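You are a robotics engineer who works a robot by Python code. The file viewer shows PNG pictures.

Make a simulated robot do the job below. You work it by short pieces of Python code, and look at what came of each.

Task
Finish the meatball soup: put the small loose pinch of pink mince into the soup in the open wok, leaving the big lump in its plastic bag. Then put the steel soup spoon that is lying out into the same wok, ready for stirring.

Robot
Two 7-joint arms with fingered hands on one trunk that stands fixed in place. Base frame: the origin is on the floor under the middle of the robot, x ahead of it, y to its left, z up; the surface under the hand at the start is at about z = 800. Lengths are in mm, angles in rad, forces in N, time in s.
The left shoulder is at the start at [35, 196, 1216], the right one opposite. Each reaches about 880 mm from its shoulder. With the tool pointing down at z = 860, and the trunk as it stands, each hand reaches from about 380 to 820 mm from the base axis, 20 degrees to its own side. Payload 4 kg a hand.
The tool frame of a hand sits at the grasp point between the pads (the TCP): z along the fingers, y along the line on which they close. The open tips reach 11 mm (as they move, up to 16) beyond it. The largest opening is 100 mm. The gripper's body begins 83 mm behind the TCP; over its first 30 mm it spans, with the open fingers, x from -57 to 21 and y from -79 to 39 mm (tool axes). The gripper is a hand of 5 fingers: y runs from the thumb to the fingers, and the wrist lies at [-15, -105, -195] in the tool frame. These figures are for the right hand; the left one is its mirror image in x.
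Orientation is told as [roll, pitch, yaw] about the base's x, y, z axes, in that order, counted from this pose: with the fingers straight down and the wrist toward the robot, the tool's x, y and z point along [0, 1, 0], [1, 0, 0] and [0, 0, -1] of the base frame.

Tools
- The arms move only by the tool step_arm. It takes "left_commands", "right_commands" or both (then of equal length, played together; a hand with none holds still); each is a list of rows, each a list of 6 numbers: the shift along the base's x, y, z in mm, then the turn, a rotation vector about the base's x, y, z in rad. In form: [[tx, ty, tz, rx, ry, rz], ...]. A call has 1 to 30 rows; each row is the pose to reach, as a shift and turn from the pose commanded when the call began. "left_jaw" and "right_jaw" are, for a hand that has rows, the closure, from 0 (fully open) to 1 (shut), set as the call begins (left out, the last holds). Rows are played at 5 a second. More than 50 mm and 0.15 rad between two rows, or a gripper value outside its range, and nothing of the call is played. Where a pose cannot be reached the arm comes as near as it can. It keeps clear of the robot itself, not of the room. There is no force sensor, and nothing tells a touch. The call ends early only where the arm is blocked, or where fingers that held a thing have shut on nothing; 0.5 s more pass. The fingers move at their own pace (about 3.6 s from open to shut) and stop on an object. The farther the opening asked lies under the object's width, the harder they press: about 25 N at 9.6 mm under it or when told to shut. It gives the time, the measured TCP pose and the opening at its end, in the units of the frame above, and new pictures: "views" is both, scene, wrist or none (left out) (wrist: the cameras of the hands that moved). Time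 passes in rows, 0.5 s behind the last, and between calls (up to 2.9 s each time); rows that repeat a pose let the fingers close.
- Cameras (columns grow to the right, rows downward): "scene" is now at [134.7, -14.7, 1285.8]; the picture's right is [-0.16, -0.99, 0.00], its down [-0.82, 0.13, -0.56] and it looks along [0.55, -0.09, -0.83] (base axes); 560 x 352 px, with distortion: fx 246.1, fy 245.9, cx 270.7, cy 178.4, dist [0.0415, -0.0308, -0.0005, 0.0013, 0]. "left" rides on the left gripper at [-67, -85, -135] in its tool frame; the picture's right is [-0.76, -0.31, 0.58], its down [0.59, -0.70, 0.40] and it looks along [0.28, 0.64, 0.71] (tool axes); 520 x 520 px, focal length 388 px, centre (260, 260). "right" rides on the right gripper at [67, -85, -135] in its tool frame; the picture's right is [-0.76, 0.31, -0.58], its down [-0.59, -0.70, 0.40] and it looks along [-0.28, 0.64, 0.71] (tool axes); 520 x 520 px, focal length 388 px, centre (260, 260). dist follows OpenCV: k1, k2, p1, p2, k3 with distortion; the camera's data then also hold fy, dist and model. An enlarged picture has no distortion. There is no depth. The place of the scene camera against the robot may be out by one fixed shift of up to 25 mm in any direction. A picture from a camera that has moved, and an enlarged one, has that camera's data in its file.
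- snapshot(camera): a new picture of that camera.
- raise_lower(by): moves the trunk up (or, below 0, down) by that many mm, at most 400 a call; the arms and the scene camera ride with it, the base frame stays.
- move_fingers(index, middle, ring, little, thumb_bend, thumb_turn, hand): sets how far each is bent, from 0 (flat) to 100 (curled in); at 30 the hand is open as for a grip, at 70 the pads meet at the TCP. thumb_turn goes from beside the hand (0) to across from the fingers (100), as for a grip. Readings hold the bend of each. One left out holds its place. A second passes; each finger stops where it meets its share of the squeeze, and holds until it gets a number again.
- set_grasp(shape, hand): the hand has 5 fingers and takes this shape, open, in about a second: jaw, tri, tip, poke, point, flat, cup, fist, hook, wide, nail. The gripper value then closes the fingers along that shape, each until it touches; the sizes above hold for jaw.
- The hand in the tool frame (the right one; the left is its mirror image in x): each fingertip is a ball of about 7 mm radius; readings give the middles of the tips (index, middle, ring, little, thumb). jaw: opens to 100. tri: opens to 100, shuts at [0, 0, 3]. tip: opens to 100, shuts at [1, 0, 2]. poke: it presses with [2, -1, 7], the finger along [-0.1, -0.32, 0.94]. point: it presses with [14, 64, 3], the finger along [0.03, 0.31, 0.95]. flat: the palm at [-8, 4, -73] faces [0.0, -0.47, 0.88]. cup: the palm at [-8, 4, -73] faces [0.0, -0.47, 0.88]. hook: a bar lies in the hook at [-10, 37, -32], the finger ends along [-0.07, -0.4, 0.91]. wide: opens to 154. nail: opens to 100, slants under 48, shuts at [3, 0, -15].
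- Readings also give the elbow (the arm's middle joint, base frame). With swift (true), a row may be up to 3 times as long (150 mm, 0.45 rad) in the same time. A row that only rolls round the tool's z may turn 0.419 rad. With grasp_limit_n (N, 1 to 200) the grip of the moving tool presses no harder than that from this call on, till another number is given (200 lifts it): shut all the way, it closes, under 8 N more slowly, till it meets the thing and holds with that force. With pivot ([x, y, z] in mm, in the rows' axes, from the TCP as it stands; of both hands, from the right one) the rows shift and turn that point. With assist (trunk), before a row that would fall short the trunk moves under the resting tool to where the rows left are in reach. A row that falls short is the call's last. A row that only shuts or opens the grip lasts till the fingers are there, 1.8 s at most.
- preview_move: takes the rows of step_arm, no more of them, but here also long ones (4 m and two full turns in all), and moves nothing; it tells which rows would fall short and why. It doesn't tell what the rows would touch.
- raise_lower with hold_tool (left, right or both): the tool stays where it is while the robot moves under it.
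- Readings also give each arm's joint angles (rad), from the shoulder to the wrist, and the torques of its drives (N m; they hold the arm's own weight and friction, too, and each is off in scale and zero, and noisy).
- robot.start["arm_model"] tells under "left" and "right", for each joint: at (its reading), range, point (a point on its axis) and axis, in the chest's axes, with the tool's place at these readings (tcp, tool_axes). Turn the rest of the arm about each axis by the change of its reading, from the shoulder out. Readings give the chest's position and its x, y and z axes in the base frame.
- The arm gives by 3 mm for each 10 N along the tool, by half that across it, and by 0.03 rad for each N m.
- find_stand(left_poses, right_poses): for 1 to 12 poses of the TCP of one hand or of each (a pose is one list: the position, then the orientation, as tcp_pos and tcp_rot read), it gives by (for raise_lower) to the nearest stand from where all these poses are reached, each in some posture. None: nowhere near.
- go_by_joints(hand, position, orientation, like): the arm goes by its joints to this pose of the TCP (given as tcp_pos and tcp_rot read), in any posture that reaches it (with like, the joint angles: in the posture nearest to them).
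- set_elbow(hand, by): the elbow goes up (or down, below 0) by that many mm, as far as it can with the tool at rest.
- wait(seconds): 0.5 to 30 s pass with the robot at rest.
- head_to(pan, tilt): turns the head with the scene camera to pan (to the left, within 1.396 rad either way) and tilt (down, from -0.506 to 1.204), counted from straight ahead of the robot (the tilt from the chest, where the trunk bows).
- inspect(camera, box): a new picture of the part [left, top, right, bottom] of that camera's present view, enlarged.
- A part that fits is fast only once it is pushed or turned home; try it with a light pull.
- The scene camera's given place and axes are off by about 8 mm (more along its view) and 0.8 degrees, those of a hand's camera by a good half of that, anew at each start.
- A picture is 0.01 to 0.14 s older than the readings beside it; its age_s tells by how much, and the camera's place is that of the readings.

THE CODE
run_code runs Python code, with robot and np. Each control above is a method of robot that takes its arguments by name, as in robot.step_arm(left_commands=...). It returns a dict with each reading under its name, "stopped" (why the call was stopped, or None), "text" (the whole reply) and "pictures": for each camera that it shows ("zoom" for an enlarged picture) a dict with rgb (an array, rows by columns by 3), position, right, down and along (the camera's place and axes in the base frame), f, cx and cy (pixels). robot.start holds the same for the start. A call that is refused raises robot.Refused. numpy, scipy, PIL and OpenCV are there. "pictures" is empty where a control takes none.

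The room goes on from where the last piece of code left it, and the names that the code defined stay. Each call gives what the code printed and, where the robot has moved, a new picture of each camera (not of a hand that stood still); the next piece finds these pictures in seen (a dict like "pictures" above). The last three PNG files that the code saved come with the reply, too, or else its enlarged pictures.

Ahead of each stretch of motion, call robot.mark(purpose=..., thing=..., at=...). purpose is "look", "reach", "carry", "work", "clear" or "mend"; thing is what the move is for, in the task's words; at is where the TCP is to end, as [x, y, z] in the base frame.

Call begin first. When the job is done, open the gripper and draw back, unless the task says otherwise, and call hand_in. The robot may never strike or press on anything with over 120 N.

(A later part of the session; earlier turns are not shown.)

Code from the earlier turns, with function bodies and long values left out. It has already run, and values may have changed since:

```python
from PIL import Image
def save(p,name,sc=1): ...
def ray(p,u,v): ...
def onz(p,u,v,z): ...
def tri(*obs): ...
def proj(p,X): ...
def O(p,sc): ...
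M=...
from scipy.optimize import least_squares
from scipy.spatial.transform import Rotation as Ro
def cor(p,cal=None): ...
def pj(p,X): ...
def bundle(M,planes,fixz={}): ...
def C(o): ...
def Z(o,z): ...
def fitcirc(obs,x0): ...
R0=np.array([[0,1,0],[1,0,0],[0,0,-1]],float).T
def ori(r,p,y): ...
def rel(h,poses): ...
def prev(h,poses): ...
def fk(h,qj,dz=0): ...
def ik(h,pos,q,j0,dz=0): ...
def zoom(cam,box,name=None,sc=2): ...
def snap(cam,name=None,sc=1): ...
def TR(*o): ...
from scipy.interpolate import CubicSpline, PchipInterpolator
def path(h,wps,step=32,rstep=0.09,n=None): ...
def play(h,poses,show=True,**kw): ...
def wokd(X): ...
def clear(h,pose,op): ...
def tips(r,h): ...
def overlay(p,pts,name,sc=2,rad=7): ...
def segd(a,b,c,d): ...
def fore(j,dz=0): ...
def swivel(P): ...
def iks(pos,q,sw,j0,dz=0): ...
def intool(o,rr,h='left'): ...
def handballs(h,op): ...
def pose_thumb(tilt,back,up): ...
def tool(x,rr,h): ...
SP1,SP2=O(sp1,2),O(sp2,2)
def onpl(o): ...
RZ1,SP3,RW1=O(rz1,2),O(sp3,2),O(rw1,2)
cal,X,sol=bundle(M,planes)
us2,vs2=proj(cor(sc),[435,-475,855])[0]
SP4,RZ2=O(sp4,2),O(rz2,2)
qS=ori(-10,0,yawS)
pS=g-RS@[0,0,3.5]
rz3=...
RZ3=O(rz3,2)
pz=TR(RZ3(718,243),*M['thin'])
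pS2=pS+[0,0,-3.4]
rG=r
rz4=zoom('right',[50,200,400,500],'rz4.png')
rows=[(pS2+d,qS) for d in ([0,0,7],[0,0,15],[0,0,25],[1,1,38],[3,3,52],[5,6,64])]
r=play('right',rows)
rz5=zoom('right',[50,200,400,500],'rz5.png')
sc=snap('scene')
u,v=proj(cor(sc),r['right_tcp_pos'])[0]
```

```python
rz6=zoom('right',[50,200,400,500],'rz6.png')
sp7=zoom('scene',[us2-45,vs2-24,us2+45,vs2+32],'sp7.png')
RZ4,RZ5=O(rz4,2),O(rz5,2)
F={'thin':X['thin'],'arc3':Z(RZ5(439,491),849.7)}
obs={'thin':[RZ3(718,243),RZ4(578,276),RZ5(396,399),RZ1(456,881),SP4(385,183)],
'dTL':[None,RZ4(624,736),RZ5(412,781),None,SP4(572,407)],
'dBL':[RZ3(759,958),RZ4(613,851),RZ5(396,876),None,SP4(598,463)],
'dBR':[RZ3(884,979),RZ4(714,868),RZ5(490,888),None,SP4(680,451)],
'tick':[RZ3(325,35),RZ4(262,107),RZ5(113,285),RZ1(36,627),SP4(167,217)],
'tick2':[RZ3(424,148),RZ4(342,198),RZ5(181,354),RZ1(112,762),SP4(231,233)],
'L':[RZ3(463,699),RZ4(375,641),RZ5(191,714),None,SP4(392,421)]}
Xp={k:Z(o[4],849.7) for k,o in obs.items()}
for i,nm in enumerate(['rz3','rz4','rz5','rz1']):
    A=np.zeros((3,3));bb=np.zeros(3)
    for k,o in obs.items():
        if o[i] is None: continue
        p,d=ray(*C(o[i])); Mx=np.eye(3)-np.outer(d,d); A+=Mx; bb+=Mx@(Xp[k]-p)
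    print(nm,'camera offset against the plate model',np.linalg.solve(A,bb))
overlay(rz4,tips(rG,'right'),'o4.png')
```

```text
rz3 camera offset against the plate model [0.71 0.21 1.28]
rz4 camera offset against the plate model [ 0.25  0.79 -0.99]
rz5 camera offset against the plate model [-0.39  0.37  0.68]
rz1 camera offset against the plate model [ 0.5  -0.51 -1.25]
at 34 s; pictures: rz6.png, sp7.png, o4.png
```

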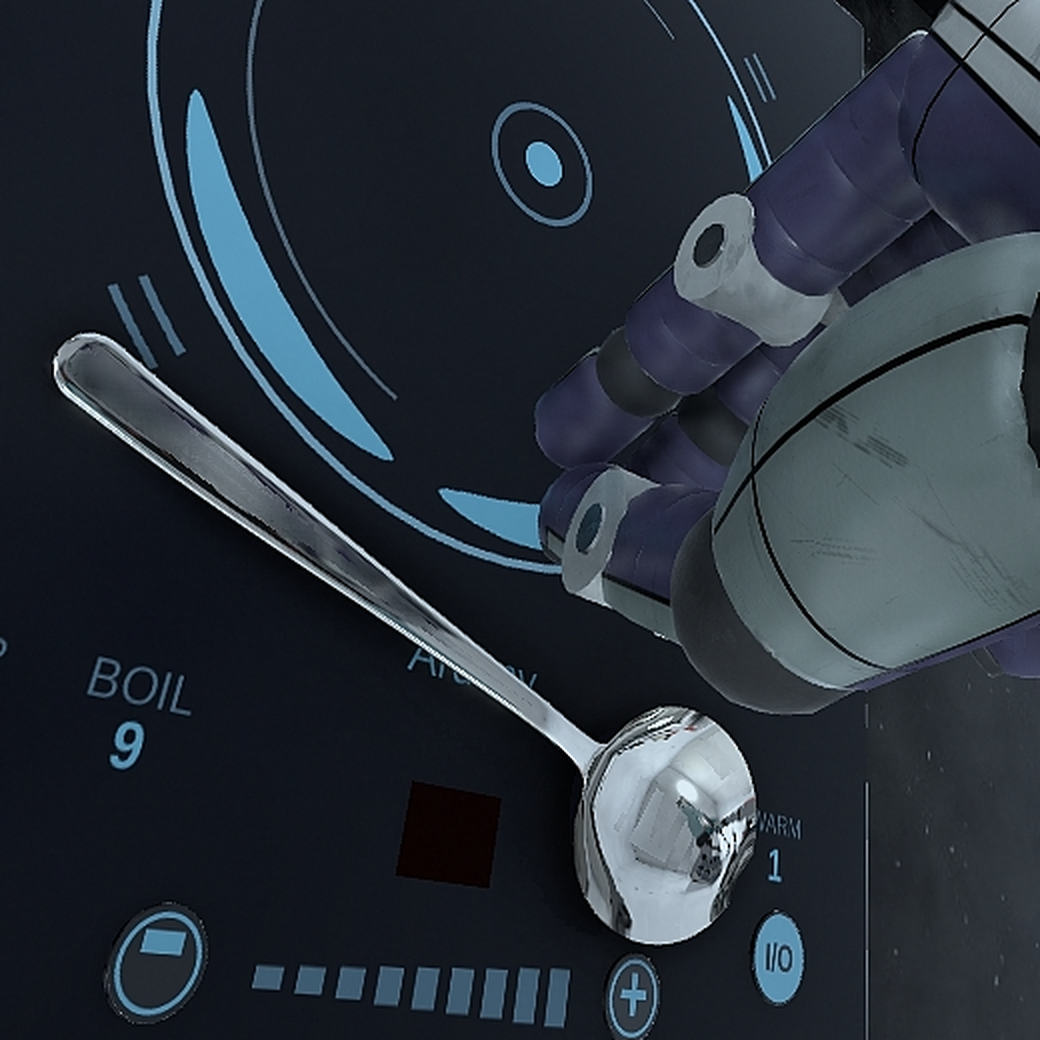

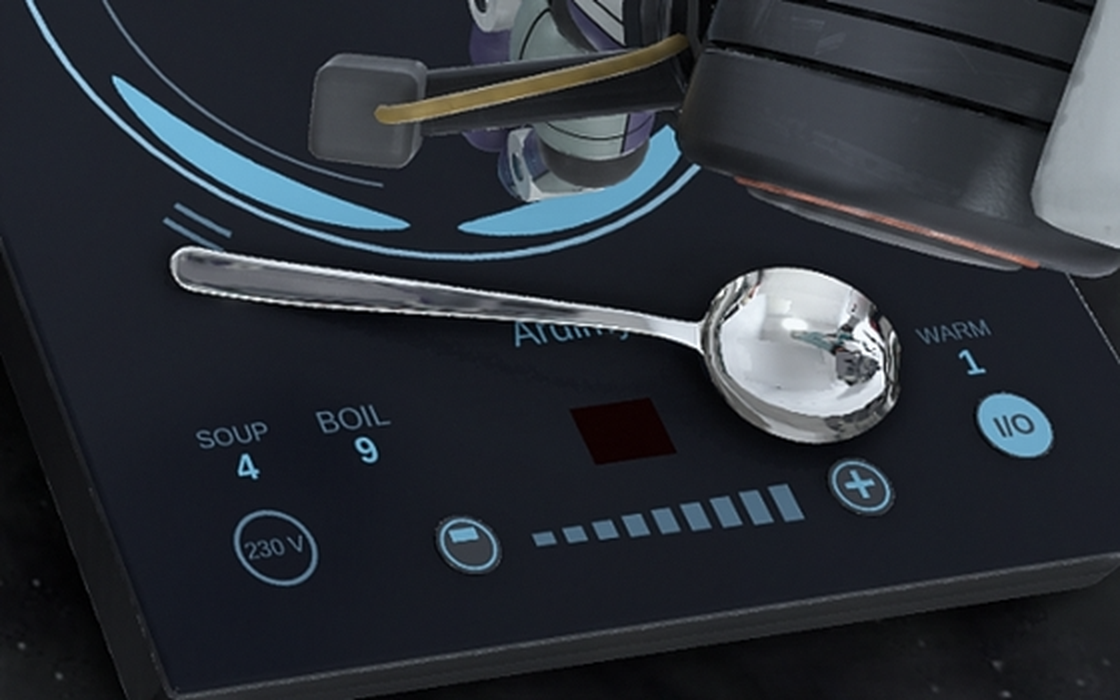

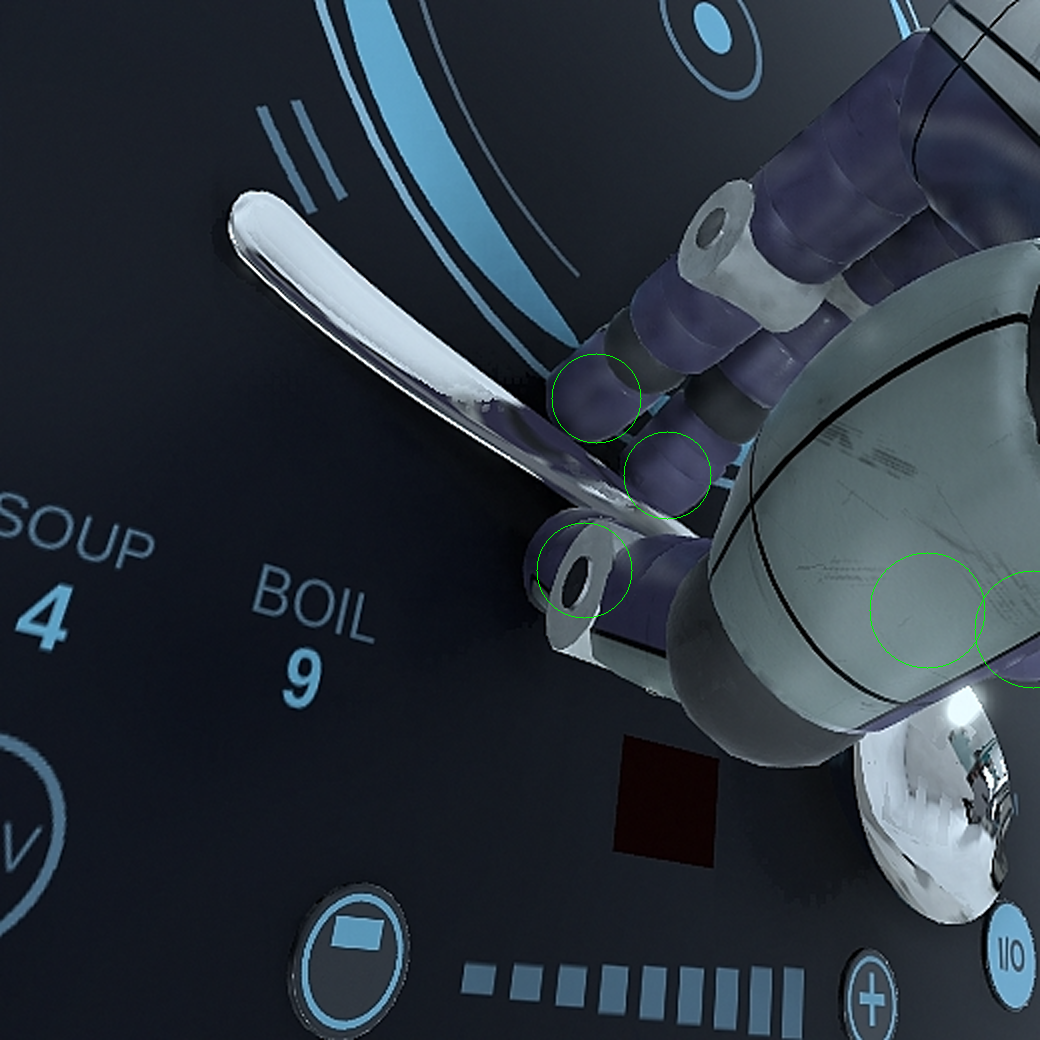

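```python
SP7,RZ6=O(sp7,2),O(rz6,2)
V=[[(SP1,(235,399),[(290,395),(350,383),(420,366),(500,346),(580,326),(640,316),(670,314)],(698,314),[(697,280),(720,250),(765,238),(820,250),(865,285),(881,322),(865,357),(815,373),(760,365),(715,330)]),
(SP2,(106,278),[(166,316),(260,369),(399,441),(520,502),(620,555),(670,588)],(712,620),[(745,577),(800,559),(870,582),(918,645),(928,700),(905,780),(830,814),(760,790),(712,715),(706,660)])],
[(SP4,(193,266),[(250,278),(320,285),(400,286),(480,286),(560,287),(630,289),(680,297)],(720,310),[(725,280),(775,262),(840,275),(895,305),(925,348),(905,381),(860,391),(800,380),(745,348)]),
(RZ3,(300,147),[(450,300),(600,405),(700,465),(800,530),(885,585)],None,[]),(RZ2,(208,392),[(350,600),(520,800),(770,1038)],None,[])],
[(SP7,(171,268),[(250,277),(330,286),(420,296),(500,305),(580,315),(650,325)],(703,337),[(718,291),(778,267),(840,285),(885,325),(901,372),(880,423),(822,443),(765,428),(715,385)]),
(RZ6,(62,345),[(150,412),(250,490),(350,567),(450,645),(530,706)],(595,760),[(630,720),(675,706),(725,730),(753,785),(753,860),(720,920),(660,944),(605,920),(577,860),(576,810)])]]
def shape(h):
    sn=h[0]; cs=CubicSpline([0,20,45,75,105,sn],[0,*h[1:6]]); s=np.linspace(0,sn,260)
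    cl=np.c_[s,0*s,cs(s)]; t=np.linspace(0,2*np.pi,400); a,b,sl=h[6:9]
    rimm=np.c_[sn+a+a*np.cos(t),b*np.sin(t),h[5]+sl*a*(1+np.cos(t))]
    return cl,rimm
def place(P,x): return Ro.from_euler('xyz',x[3:],degrees=True).apply(P)+x[:3]
def prep(v):
    f,e,cl,nk,rm=v; g=lambda p: None if p is None else ray(*C(f(*p)))
    return g(e),[g(p) for p in cl],g(nk),[g(p) for p in rm]
def resv(pv,cl,rm):
    e,c,nk,m=pv; r=[]
    if e: r+=list(np.cross(cl[0]-e[0],e[1]))
    if nk: r+=list(0.6*np.cross(cl[-1]-nk[0],nk[1]))
    for P,rs in ((cl,c),(rm,m)):
        for o,d in rs:
            i=min(np.argmin(np.linalg.norm(np.cross(P-o,d),axis=1)),len(P)-2); n=np.cross(P[i+1]-P[i],d); r.append((P[i]-o)@n/np.linalg.norm(n))
    return r
PV=[[prep(v) for v in vs] for vs in V]
def res(x):
    cl,rm=shape(x[:9]); r=[]
    for i in range(3):
        p=x[9+6*i:15+6*i]
        for pv in PV[i]: r+=resv(pv,place(cl,p),place(rm,p))
        r+=[p[4]/0.4,(p[2]-x[11])/0.7]
    return r
x0=np.r_[128,-1,3,10,15,11,25,22,0, 521,-361,853,0,0,-90, 461,-382,853,-10,0,-107, 461,-377,853,15,0,-110]
so=least_squares(res,x0); H=so.x[:9]; print(H,so.x[9:].reshape(3,6),np.std(so.fun))
cl,rm=shape(H); sp=so.x[21:27]
for s in (40,50,60,70,80,90,100,110): i=np.argmin(abs(cl[:,0]-s)); print(s,place(cl[i],sp),'before',place(cl[i],so.x[15:21]))
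overlay(rz6,np.r_[place(cl[::13],sp),place(rm[::14],sp)],'o6.png',rad=0.4)
overlay(sp7,np.r_[place(cl[::13],sp),place(rm[::14],sp)],'o7.png',rad=0.4)
```

```text
[128.88  -1.13   2.47   8.6   14.4   11.1   24.63  22.62   0.01] [[ 521.34 -361.88  852.94   -1.02   -0.09  -89.98]
 [ 460.75 -382.29  852.88  -14.94    0.06 -108.31]
 [ 464.05 -377.73  852.85   13.95    0.03 -109.88]] 0.4075642809223769
40 [ 450.17 -415.04  854.3 ] before [ 448.62 -420.2   854.3 ]
50 [ 446.36 -424.25  856.09] before [ 445.94 -429.8   856.08]
60 [ 442.35 -433.91  858.06] before [ 443.16 -439.89  858.04]
70 [ 438.49 -443.1   860.09] before [ 440.54 -449.51  860.06]
80 [ 434.58 -452.27  862.33] before [ 437.98 -459.15  862.28]
90 [ 430.67 -461.44  864.56] before [ 435.42 -468.78  864.49]
100 [ 426.89 -470.66  866.26] before [ 432.72 -478.38  866.19]
110 [ 423.34 -479.96  866.94] before [ 429.77 -487.88  866.86]
at 34 s; pictures: o6.png, o7.png
```

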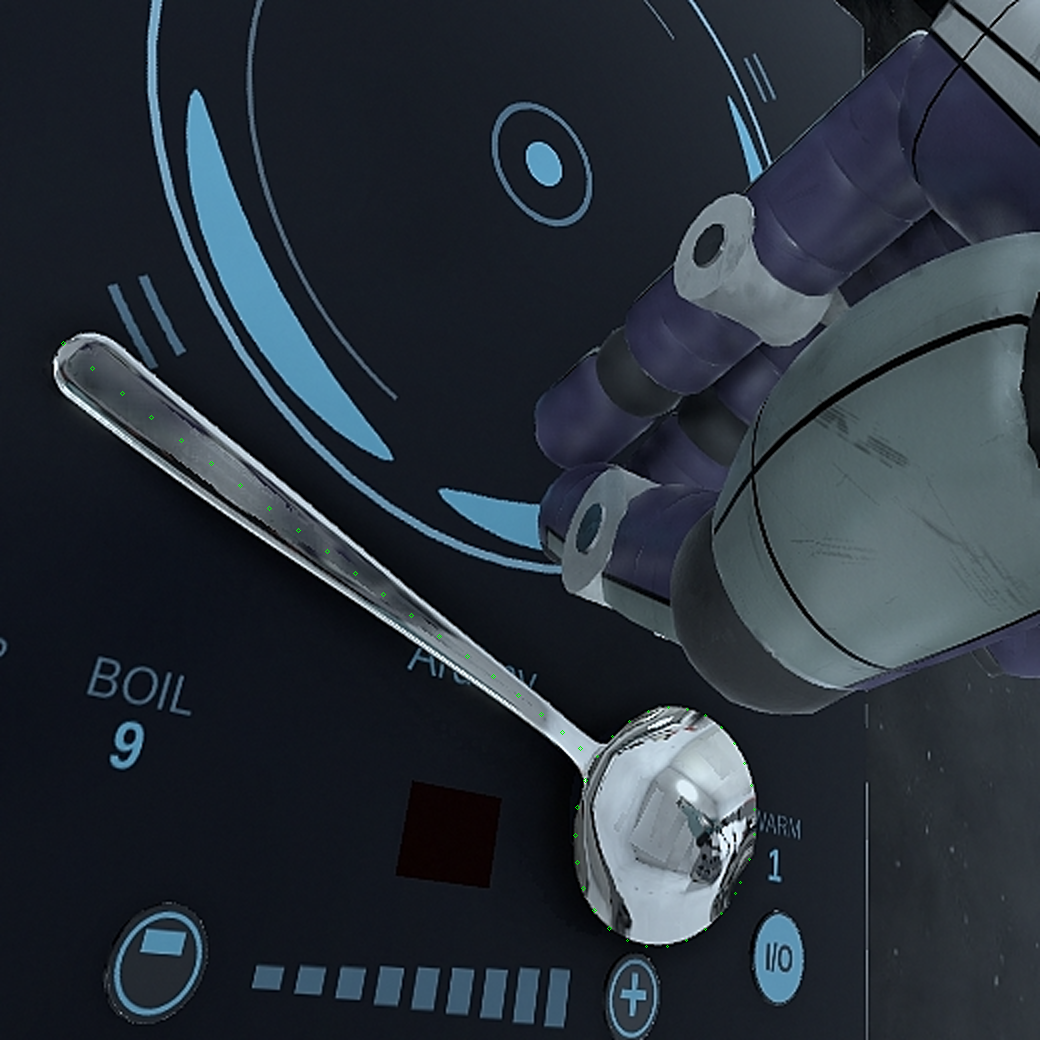

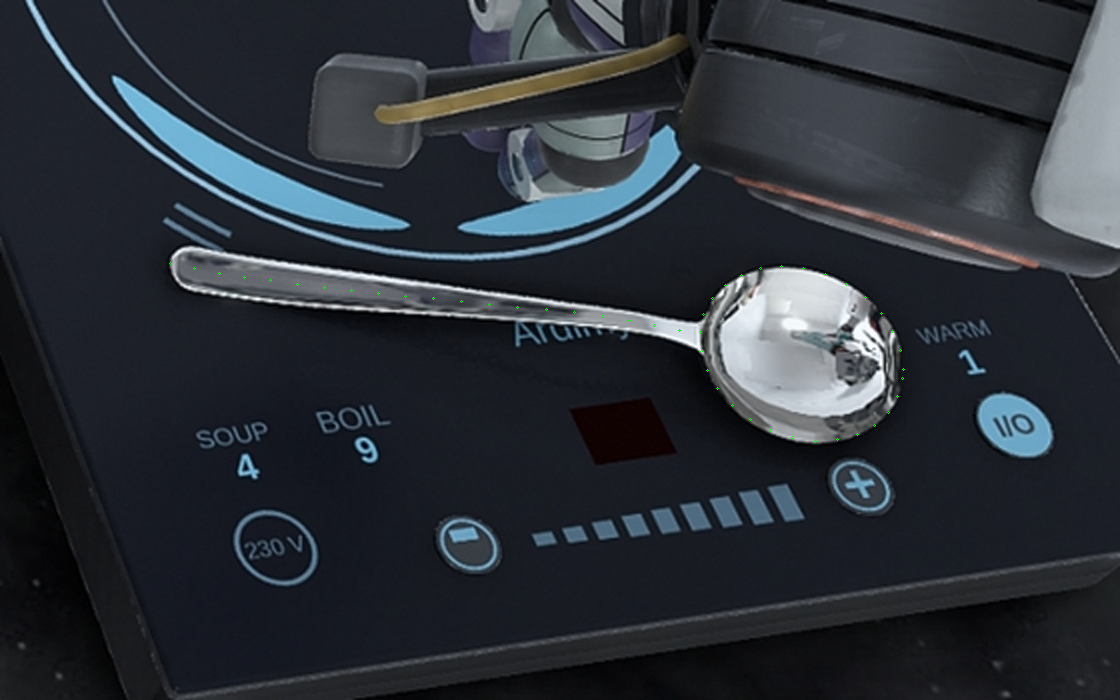

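```python
def cpt(s,x): return place(cl[np.argmin(abs(cl[:,0]-s))],x)
sg=83
tg=cpt(sg+9,sp)-cpt(sg-9,sp); tg/=np.linalg.norm(tg)
lat=Ro.from_euler('xyz',[9,0,sp[5]],degrees=True).apply([0,1,0]); lat-=tg*(lat@tg); lat/=np.linalg.norm(lat)
RS=np.c_[-tg,lat,np.cross(-tg,lat)]; qS=Ro.from_matrix(RS@R0.T); print(qS.as_euler('xyz',degrees=True))
pD=cpt(sg,sp)-RS@[0,-0.5,1.6]
print(pD,[pD+RS@t for t in ([8,19,3.8],[-8.8,19,3.8],[0,-20,3])])
OFF=np.array([0.2,0.4,2.7]); pS=pD-OFF
pp=path('right',[(pS+[0,0,24],qS),(pS,qS)],step=13)
robot.mark(purpose='mend',thing='steel soup spoon',at=pD.tolist())
r=play('right',pp,right_jaw=0.77,grasp_limit_n=9)
rz7=zoom('right',[50,200,400,500],'rz7.png')
overlay(rz7,np.r_[tips(r,'right')[[0,1,4]],place(cl[::10],sp)],'o7.png',rad=[7,7,7]+[0.4]*26)
print(tips(r,'right'))
```

```text
[-12.72  -9.25 -20.98]
[ 433.75 -454.78  864.64] [array([ 454.58, -455.3 ,  862.3 ]), array([ 448.15, -470.39,  865.95]), array([ 415.52, -448.49,  858.54])]
time: 36.4
right_tcp_pos: [432.9, -454.9, 866.0]
right_tcp_rot: [-0.219, -0.161, -0.366]
right_width: 22.3
right_shape: tri
right_bend: [59.0, 61.0, 93.0, 96.0, 60.0, 100.0]
right_fingertips: [[8.9, 17.3, 3.8], [-8.3, 19.0, 4.2], [-23.9, -16.7, -40.7], [-32.8, -15.9, -48.8], [-0.2, -18.4, 1.7]]
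right_joint angles: [0.323, 0.942, -1.119, 1.339, -0.206, -0.766, 1.637]
right_joint torques: [7.9, 11.42, 3.06, 0.73, -0.18, -0.33, 0.04]
right_elbow: [105.1, -460.4, 1265.0]
right joints allow a turn about the tool's z of: [2.094, -2.094]
trunk travel left (down, up): [-670.0, 77.0]
chest position: [0.6, 0.0, 1472.0]
chest axes: [[1.0, 0.0, -0.0011], [0.0, 1.0, -0.0005], [0.0011, 0.0005, 1.0]]
head pan, tilt: [-0.161, 0.976]
[[ 452.5  -453.99  863.2 ]
 [ 447.53 -470.16  866.78]
 [ 405.6  -459.95  907.66]
 [ 402.38 -466.14  917.5 ]
 [ 415.98 -449.02  861.46]]
at 36 s; pictures: scene, right, rz7.png, o7.png
```

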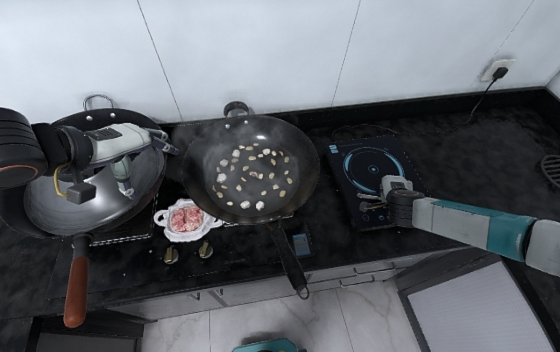

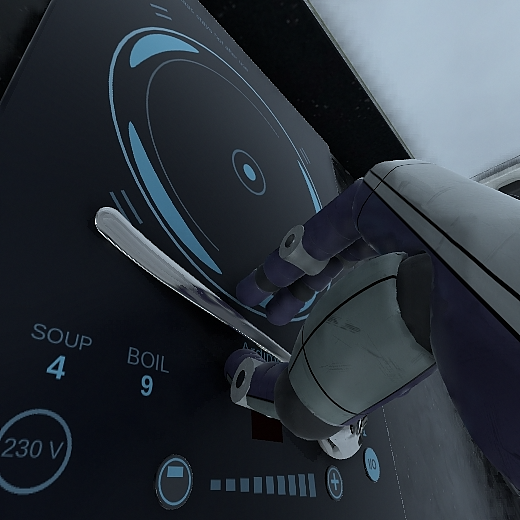

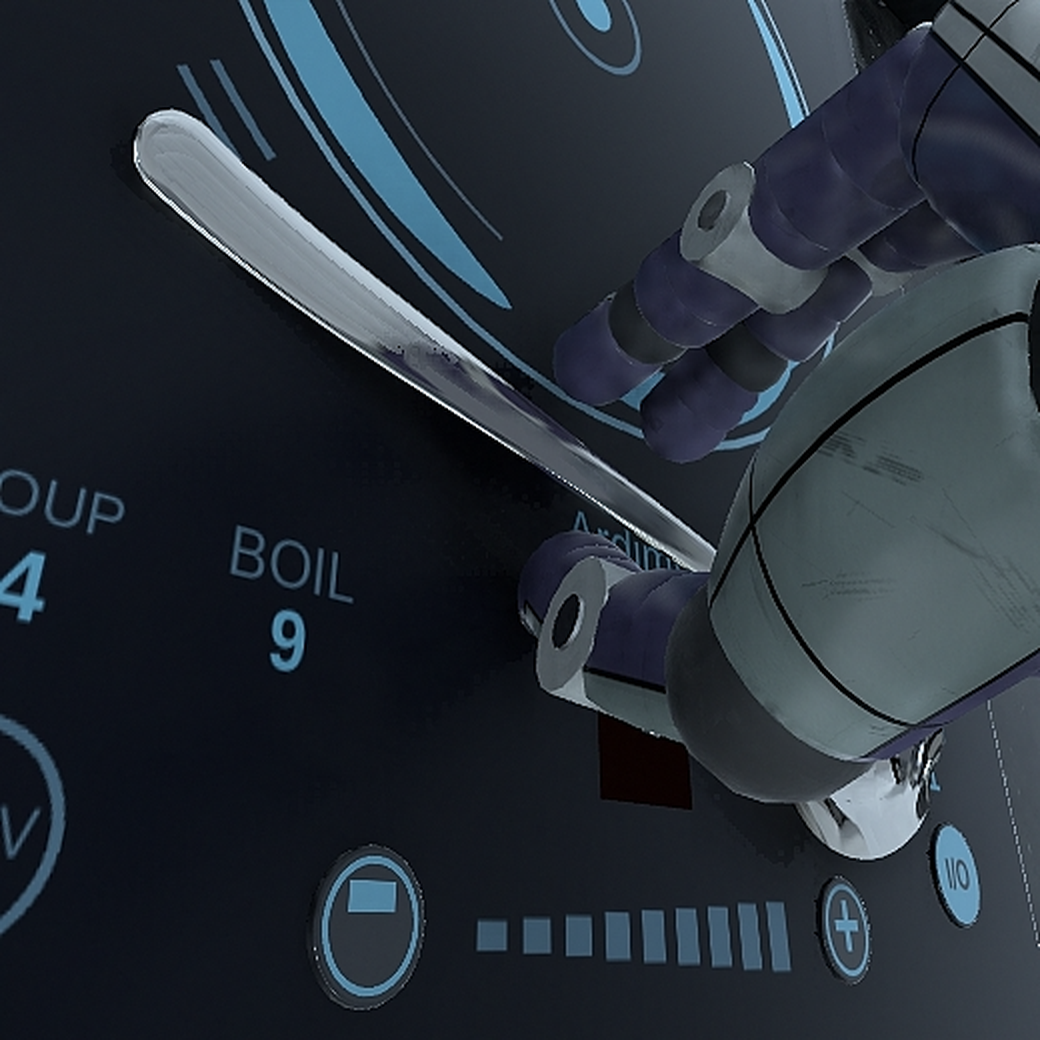

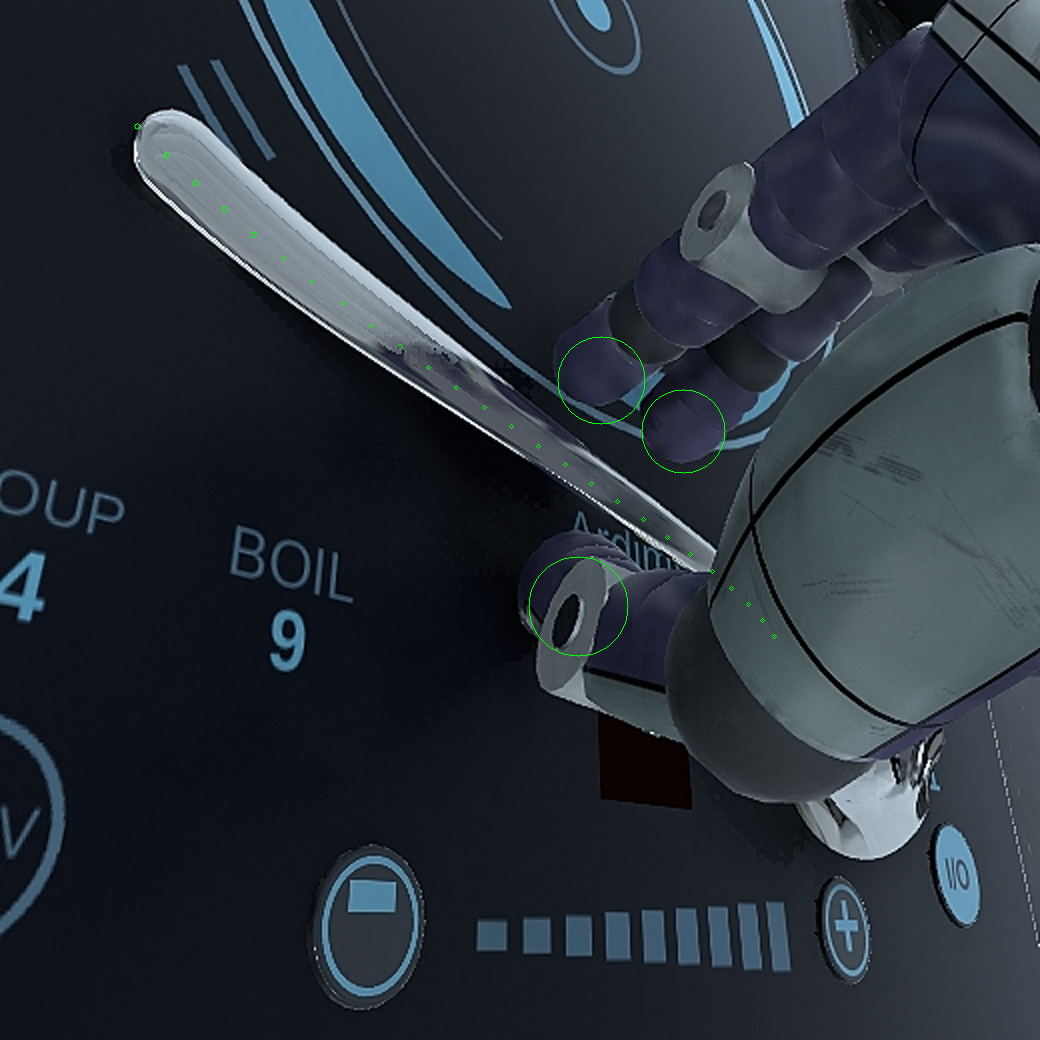

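```python
RZ7=O(rz7,2)
def camoff(od):
    A=np.zeros((3,3));bb=np.zeros(3)
    for k,o in od.items():
        p,d=ray(*C(o)); Mx=np.eye(3)-np.outer(d,d); A+=Mx; bb+=Mx@(Xp[k]-p)
    return np.linalg.solve(A,bb)
off=camoff({'thin':RZ7(502,239),'dBL':RZ7(601,799),'dBR':RZ7(693,810),'tick':RZ7(184,66),'tick2':RZ7(270,158),'L':RZ7(354,602)}); print(off)
for s in (74,83,92): print(s,tool(cpt(s,sp)-off,r,'right'))
D=[([1.717,1.199,-0.654,2.066,1.587,-2.011,0.782],[10.2,-0.22,4.14,-2.7,-0.66,0.54,0.08]),([1.34,1.524,-0.836,2.349,1.44,-1.491,0.817],[8.38,4.14,6.26,-1.85,-0.63,0.56,0.15]),([1.189,1.618,-1.105,2.438,1.15,-1.187,0.913],[7.42,5.93,6.74,-0.95,-0.56,0.35,0.06]),([0.684,0.962,-1.328,1.232,0.463,-0.466,0.867],[14.11,10.33,5.39,1.01,-0.29,0.42,0.05]),([0.429,0.96,-1.18,1.299,0.131,-0.646,1.349],[10.62,12.16,5.34,1.92,-0.64,0,0.14]),([0.424,0.958,-1.176,1.293,0.124,-0.642,1.354],[9.02,11.17,4.72,0.7,-0.61,-0.08,0.1]),([0.457,1.084,-1.15,1.525,0.229,-0.775,1.292],[11.26,11.99,5.89,1.6,-0.5,0.07,0.05]),(r['right_joint angles'],r['right_joint torques'])]
def jz(j,fn):
    j=np.array(j); return np.array([(fn(j+1e-4*np.eye(7)[i])-fn(j))[2]/1e-4/1000 for i in range(7)])
fns=[lambda j:fk('right',j)[2][3],lambda j:fk('right',j)[2][5],lambda j:fk('right',j)[0],lambda j:fk('right',j)[2][6]]
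Js=[np.array([jz(d[0],f) for f in fns]).T for d in D]; W=np.array([1,1,1.5,1.5,6,6,8])
w=np.linalg.lstsq(np.vstack([J*W[:,None] for J in Js[:-1]]),np.concatenate([np.array(d[1])*W for d in D[:-1]]),rcond=None)[0]
for J,d in zip(Js,D):
    e=np.array(d[1])-J@w; print(e,'upward N',round(-(J[:,2]*W)@(e*W)/((J[:,2]*W)@(J[:,2]*W)),1))
rz8=zoom('right',[200,270,310,400],None)
Image.fromarray((255*(rz8['rgb']/255.)**0.55).astype(np.uint8)).resize((1040,1040),Image.LANCZOS).save('rz8.png')
```

```text
[-0.76  0.26 -0.67]
74 [9.84 0.93 2.5 ]
83 [0.64 0.92 2.41]
92 [-8.54  0.92  2.45]
[ 0.44  1.66 -0.27 -0.57 -0.11 -0.13  0.04] upward N 0.0
[ 1.38  0.92 -0.1  -0.06 -0.06 -0.05  0.11] upward N -0.6
[ 1.29  0.67 -0.   -0.5   0.   -0.19  0.02] upward N -0.0
[ 0.94  0.11 -0.67 -0.25  0.04  0.06  0.04] upward N -0.0
[ 0.26  0.18 -0.01  0.25 -0.15  0.03  0.13] upward N -0.9
[-1.3  -0.85 -0.61 -0.96 -0.12 -0.04  0.09] upward N 1.8
[ 1.13 -0.51 -0.2  -0.33  0.08  0.05  0.04] upward N 0.1
[-1.44 -0.83 -2.09 -1.19  0.49  0.02  0.02] upward N 5.1
at 36 s; pictures: rz8.png
```

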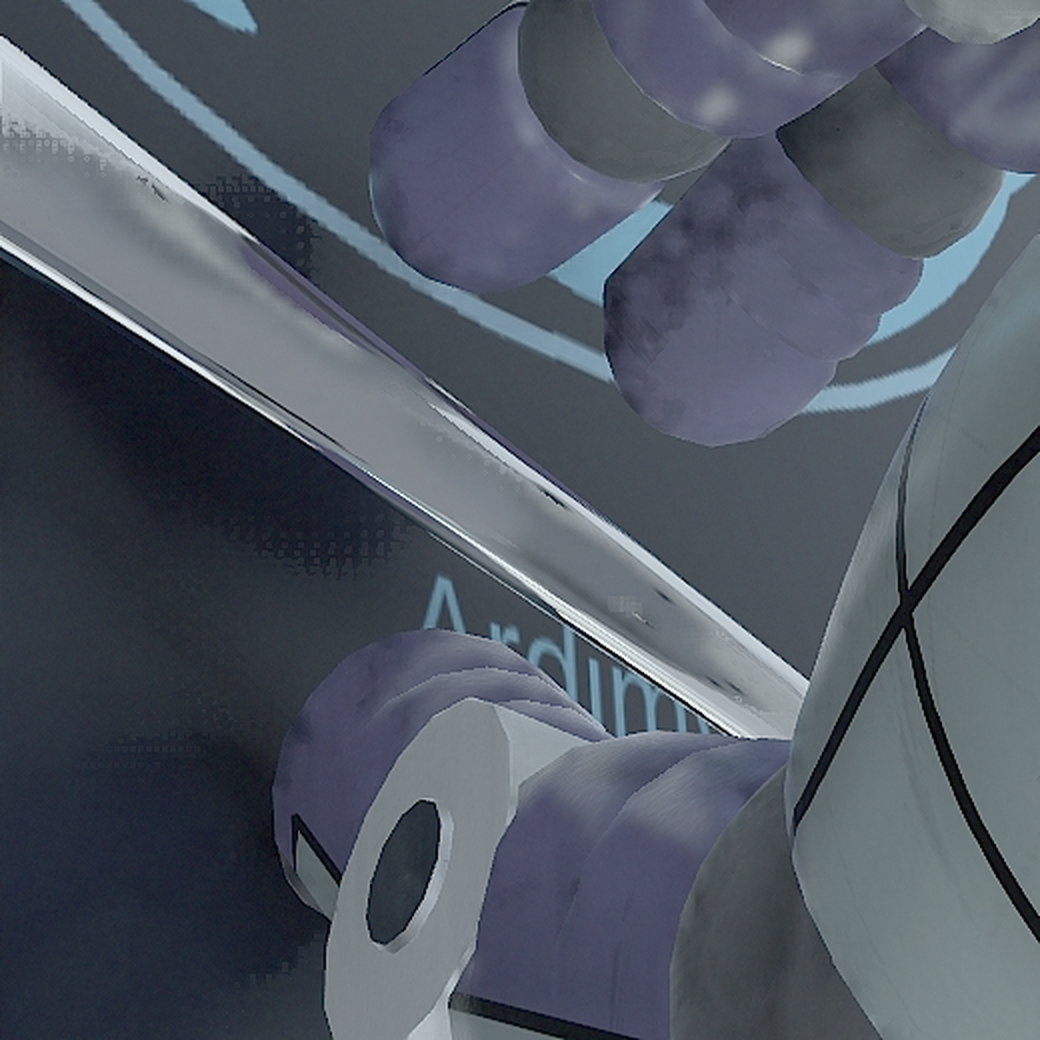

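```python
r=play('right',[(pS,qS)]*5,right_jaw=1.0,grasp_limit_n=9)
rG=r
def bright(p,name,g=0.6): Image.fromarray((255*(p['rgb']/255.)**g).astype(np.uint8)).resize((p['rgb'].shape[1]*2,p['rgb'].shape[0]*2),Image.LANCZOS).save(name)
rz9=zoom('right',[50,200,400,500],'rz9.png')
rz8=zoom('right',[200,270,310,400],None); bright(rz8,'rz8.png')
```

```text
time: 39.1
right_tcp_pos: [432.8, -456.4, 863.8]
right_tcp_rot: [-0.22, -0.162, -0.363]
right_width: 0.9
right_shape: tri
right_bend: [72.0, 72.0, 100.0, 100.0, 68.0, 100.0]
right_fingertips: [[8.1, 3.2, 0.4], [-8.8, 2.1, 1.7], [-23.1, -18.9, -53.0], [-31.5, -16.0, -60.8], [-0.4, -5.6, 0.5]]
right_joint angles: [0.321, 0.939, -1.119, 1.33, -0.215, -0.763, 1.642]
right_joint torques: [8.71, 11.77, 4.21, 1.98, -0.47, -0.3, 0.11]
right_elbow: [102.1, -458.8, 1261.3]
right joints allow a turn about the tool's z of: [2.094, -2.094]
trunk travel left (down, up): [-670.0, 77.0]
chest position: [0.7, 0.0, 1471.9]
chest axes: [[1.0, 0.0, -0.0016], [0.0, 1.0, 0.0], [0.0016, 0.0, 1.0]]
head pan, tilt: [-0.161, 0.976]
at 39 s; pictures: scene, right, rz9.png, rz8.png
```

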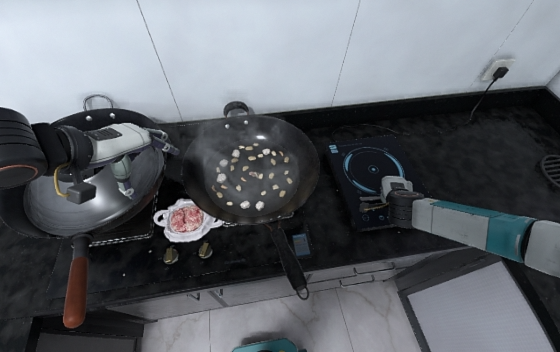

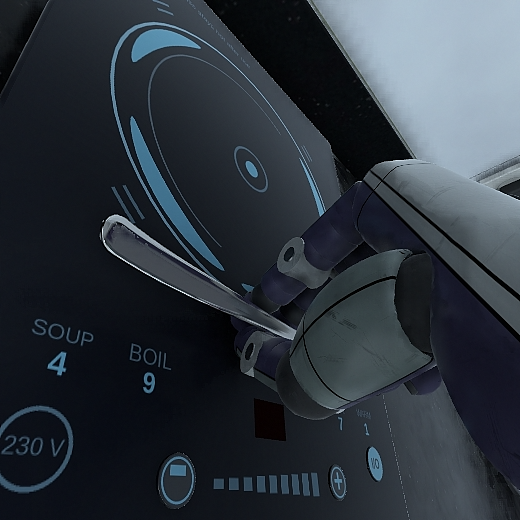

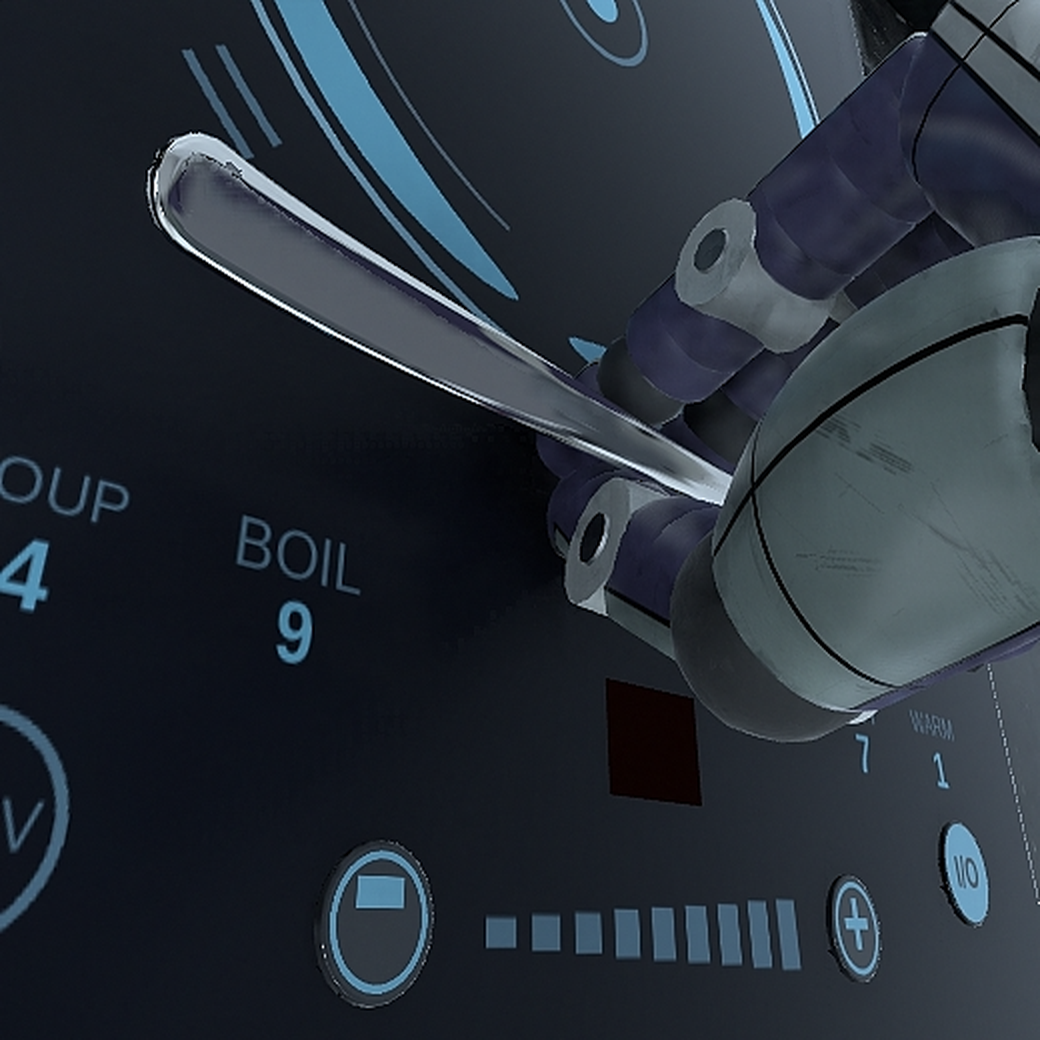

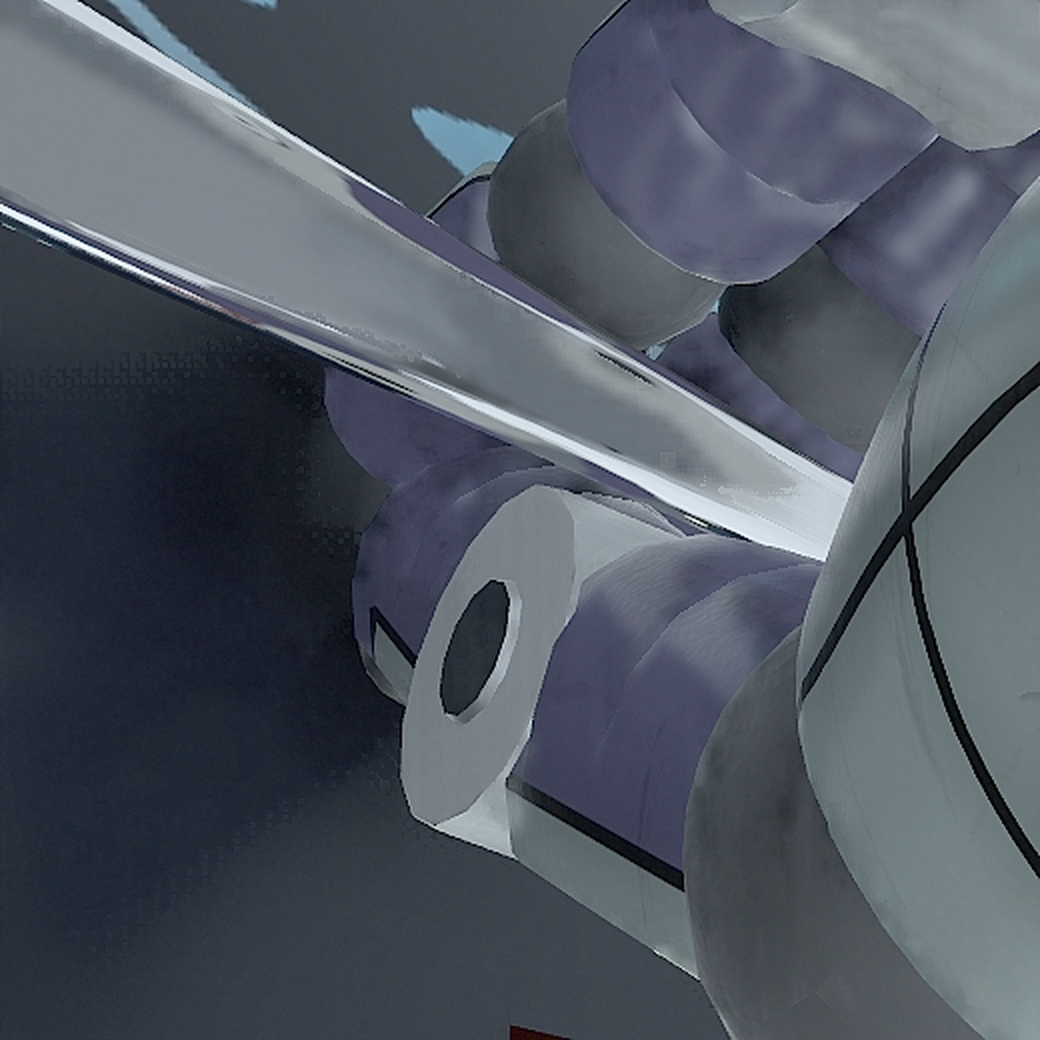

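```python
pU=pS+[5,14,42]; qU=ori(-4,0,-21)
robot.mark(purpose='mend',thing='steel soup spoon',at=pU.tolist())
rows=[(pS+[0,0,z],qS) for z in (0.6,1.2,1.8,2.4,3.5)]+[(pS+[0,0,10],qS),(pS+[1,3,22],ori(-10,-6,-21)),(pS+[3,9,35],ori(-6,-2,-21)),(pU,qU)]
r=play('right',rows,right_jaw=0.76)
rz10=zoom('right',[30,200,380,520],'rz10.png')
sp8=zoom('scene',[us2-45,vs2-24,us2+45,vs2+32],'sp8.png')
```

```text
time: 42.1
right_tcp_pos: [438.0, -439.4, 906.5]
right_tcp_rot: [-0.072, -0.004, -0.367]
right_width: 21.7
right_shape: tri
right_bend: [59.0, 61.0, 94.0, 96.0, 60.0, 100.0]
right_fingertips: [[9.1, 17.5, 4.1], [-8.3, 19.1, 4.1], [-23.8, -17.0, -41.3], [-33.8, -15.9, -48.8], [-0.5, -21.1, 2.2]]
right_joint angles: [0.417, 1.072, -1.143, 1.468, 0.211, -0.677, 1.415]
right_joint torques: [10.49, 12.59, 5.37, 1.56, -0.54, 0.09, 0.09]
right_elbow: [109.6, -484.0, 1306.1]
right joints allow a turn about the tool's z of: [2.269, -0.524]
trunk travel left (down, up): [-670.0, 77.0]
chest position: [0.8, -0.1, 1471.9]
chest axes: [[1.0, 0.0, -0.0017], [0.0, 1.0, 0.0], [0.0017, 0.0, 1.0]]
head pan, tilt: [-0.161, 0.976]
at 42 s; pictures: scene, right, rz10.png, sp8.png
```

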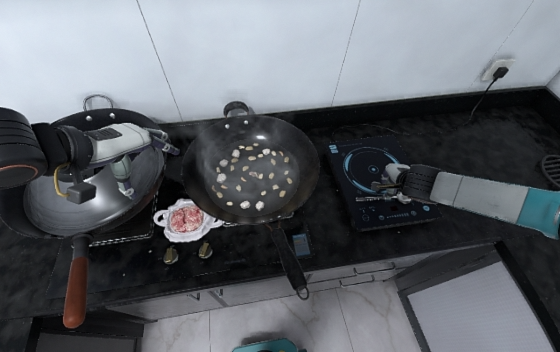

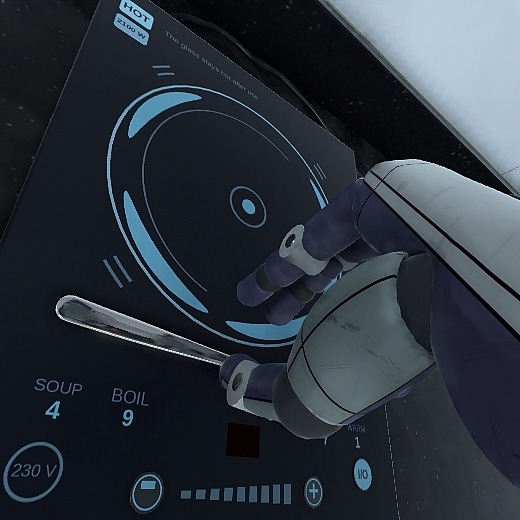

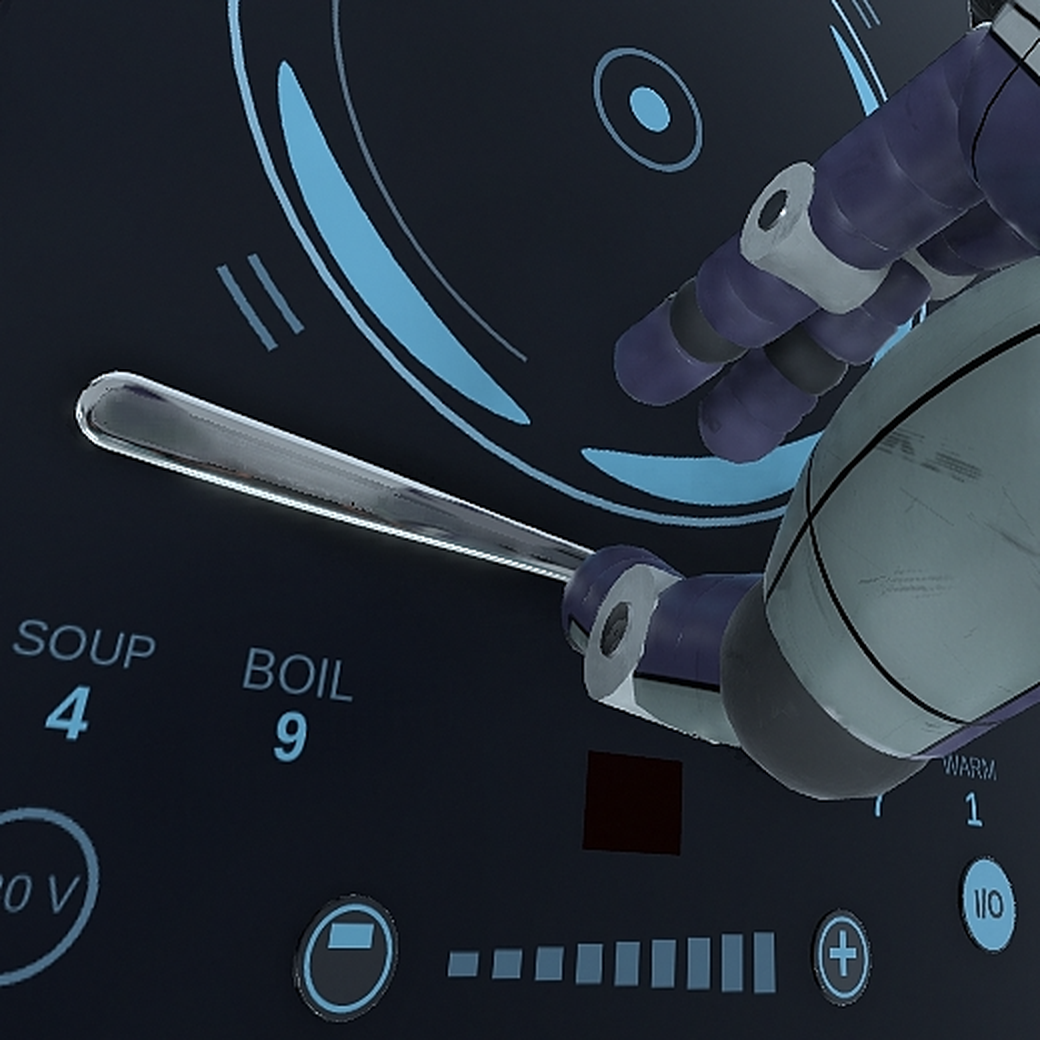

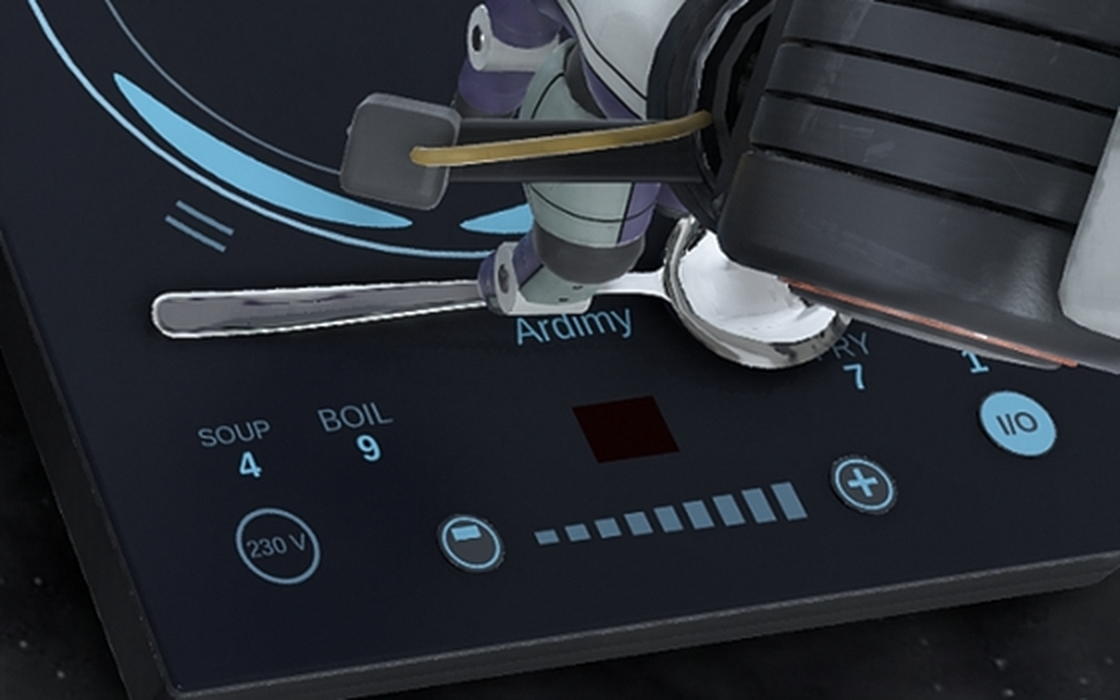

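```python
SP8,RZ10=O(sp8,2),O(rz10,2)
def fitspoon(vs,x0,flat=True):
    pv=[prep(v) for v in vs]
    def f(p):
        r=[]
        for v in pv: r+=resv(v,place(cl,p),place(rm,p))
        return r+([p[4]/0.3,(p[2]-852.9)/0.5] if flat else list(0.02*(p[3:]-np.array(x0)[3:])))
    s=least_squares(f,x0); print(s.x,np.std(s.fun)); return s.x
sp=fitspoon([(SP8,(151,315),[(220,312),(320,305),(400,298),(470,293),(630,283)],(665,283),[(666,250),(685,216),(680,312),(720,352),(775,368),(825,352),(847,325)]),
(RZ10,(79,402),[(200,437),(300,470),(400,504),(500,537),(575,563)],None,[])],[446,-368,853,14,0,-95])
for s in (40,50,60,70,80,90,100): print(s,cpt(s,sp))
yawS=sp[5]+90-2.5
qN=ori(-2,0,yawS); pN=cpt(60,sp)-(qN.as_matrix()@R0)@[3,0,0]; pN[2]=880
robot.mark(purpose='mend',thing='steel soup spoon',at=pN.tolist())
r=robot.set_grasp(shape='nail',hand='right'); print(r['right_fingertips'],r['right_width'])
r=play('right',path('right',[(pN,qN)],n=12),right_jaw=0.78,grasp_limit_n=9)
print(tips(r,'right'))
rz11=zoom('right',[30,200,380,520],'rz11.png')
rz8=zoom('right',[200,220,370,410],None); bright(rz8,'rz8.png')
sp9=zoom('scene',[us2-45,vs2-34,us2+45,vs2+22],'sp9.png')
```

```text
[ 449.66 -367.15  852.95   16.1    -0.06  -96.  ] 0.3395836330955727
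40 [ 445.08 -406.69  854.44]
50 [ 443.53 -416.53  856.23]
60 [ 441.87 -426.86  858.2 ]
70 [ 440.25 -436.7   860.23]
80 [ 438.57 -446.53  862.46]
90 [ 436.9  -456.35  864.68]
100 [ 435.37 -466.2   866.39]
[[1.5, 55.0, -0.2], [-9.2, -10.8, -29.6], [-23.8, -17.0, -41.3], [-33.8, -15.9, -48.8], [0.0, -56.4, 2.8]] 99.3
time: 45.7
right_tcp_pos: [440.6, -429.6, 881.1]
right_tcp_rot: [-0.032, -0.003, -0.152]
right_width: 22.3
right_shape: nail
right_bend: [72.0, 91.0, 93.0, 96.0, 48.0, 100.0]
right_fingertips: [[3.0, 18.0, -14.0], [-8.9, -12.4, -31.5], [-23.7, -16.2, -39.0], [-33.8, -15.9, -48.8], [3.0, -18.8, -14.6]]
right_joint angles: [0.452, 1.045, -1.232, 1.347, 0.208, -0.417, 1.302]
right_joint torques: [10.74, 12.09, 4.86, 1.45, -0.29, 0.22, 0.04]
right_elbow: [115.9, -475.9, 1298.0]
right joints allow a turn about the tool's z of: [2.443, -1.396]
trunk travel left (down, up): [-670.0, 77.0]
chest position: [1.8, -0.5, 1473.3]
chest axes: [[1.0, 0.0, -0.0017], [0.0, 1.0, 0.0], [0.0017, 0.0, 1.0]]
head pan, tilt: [-0.161, 0.976]
[[ 458.87 -428.91  895.05]
 [ 427.05 -435.5   912.83]
 [ 421.07 -449.31  920.79]
 [ 419.86 -459.02  930.91]
 [ 422.5  -423.32  895.54]]
at 46 s; pictures: scene, right, rz11.png, rz8.png, sp9.png
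```

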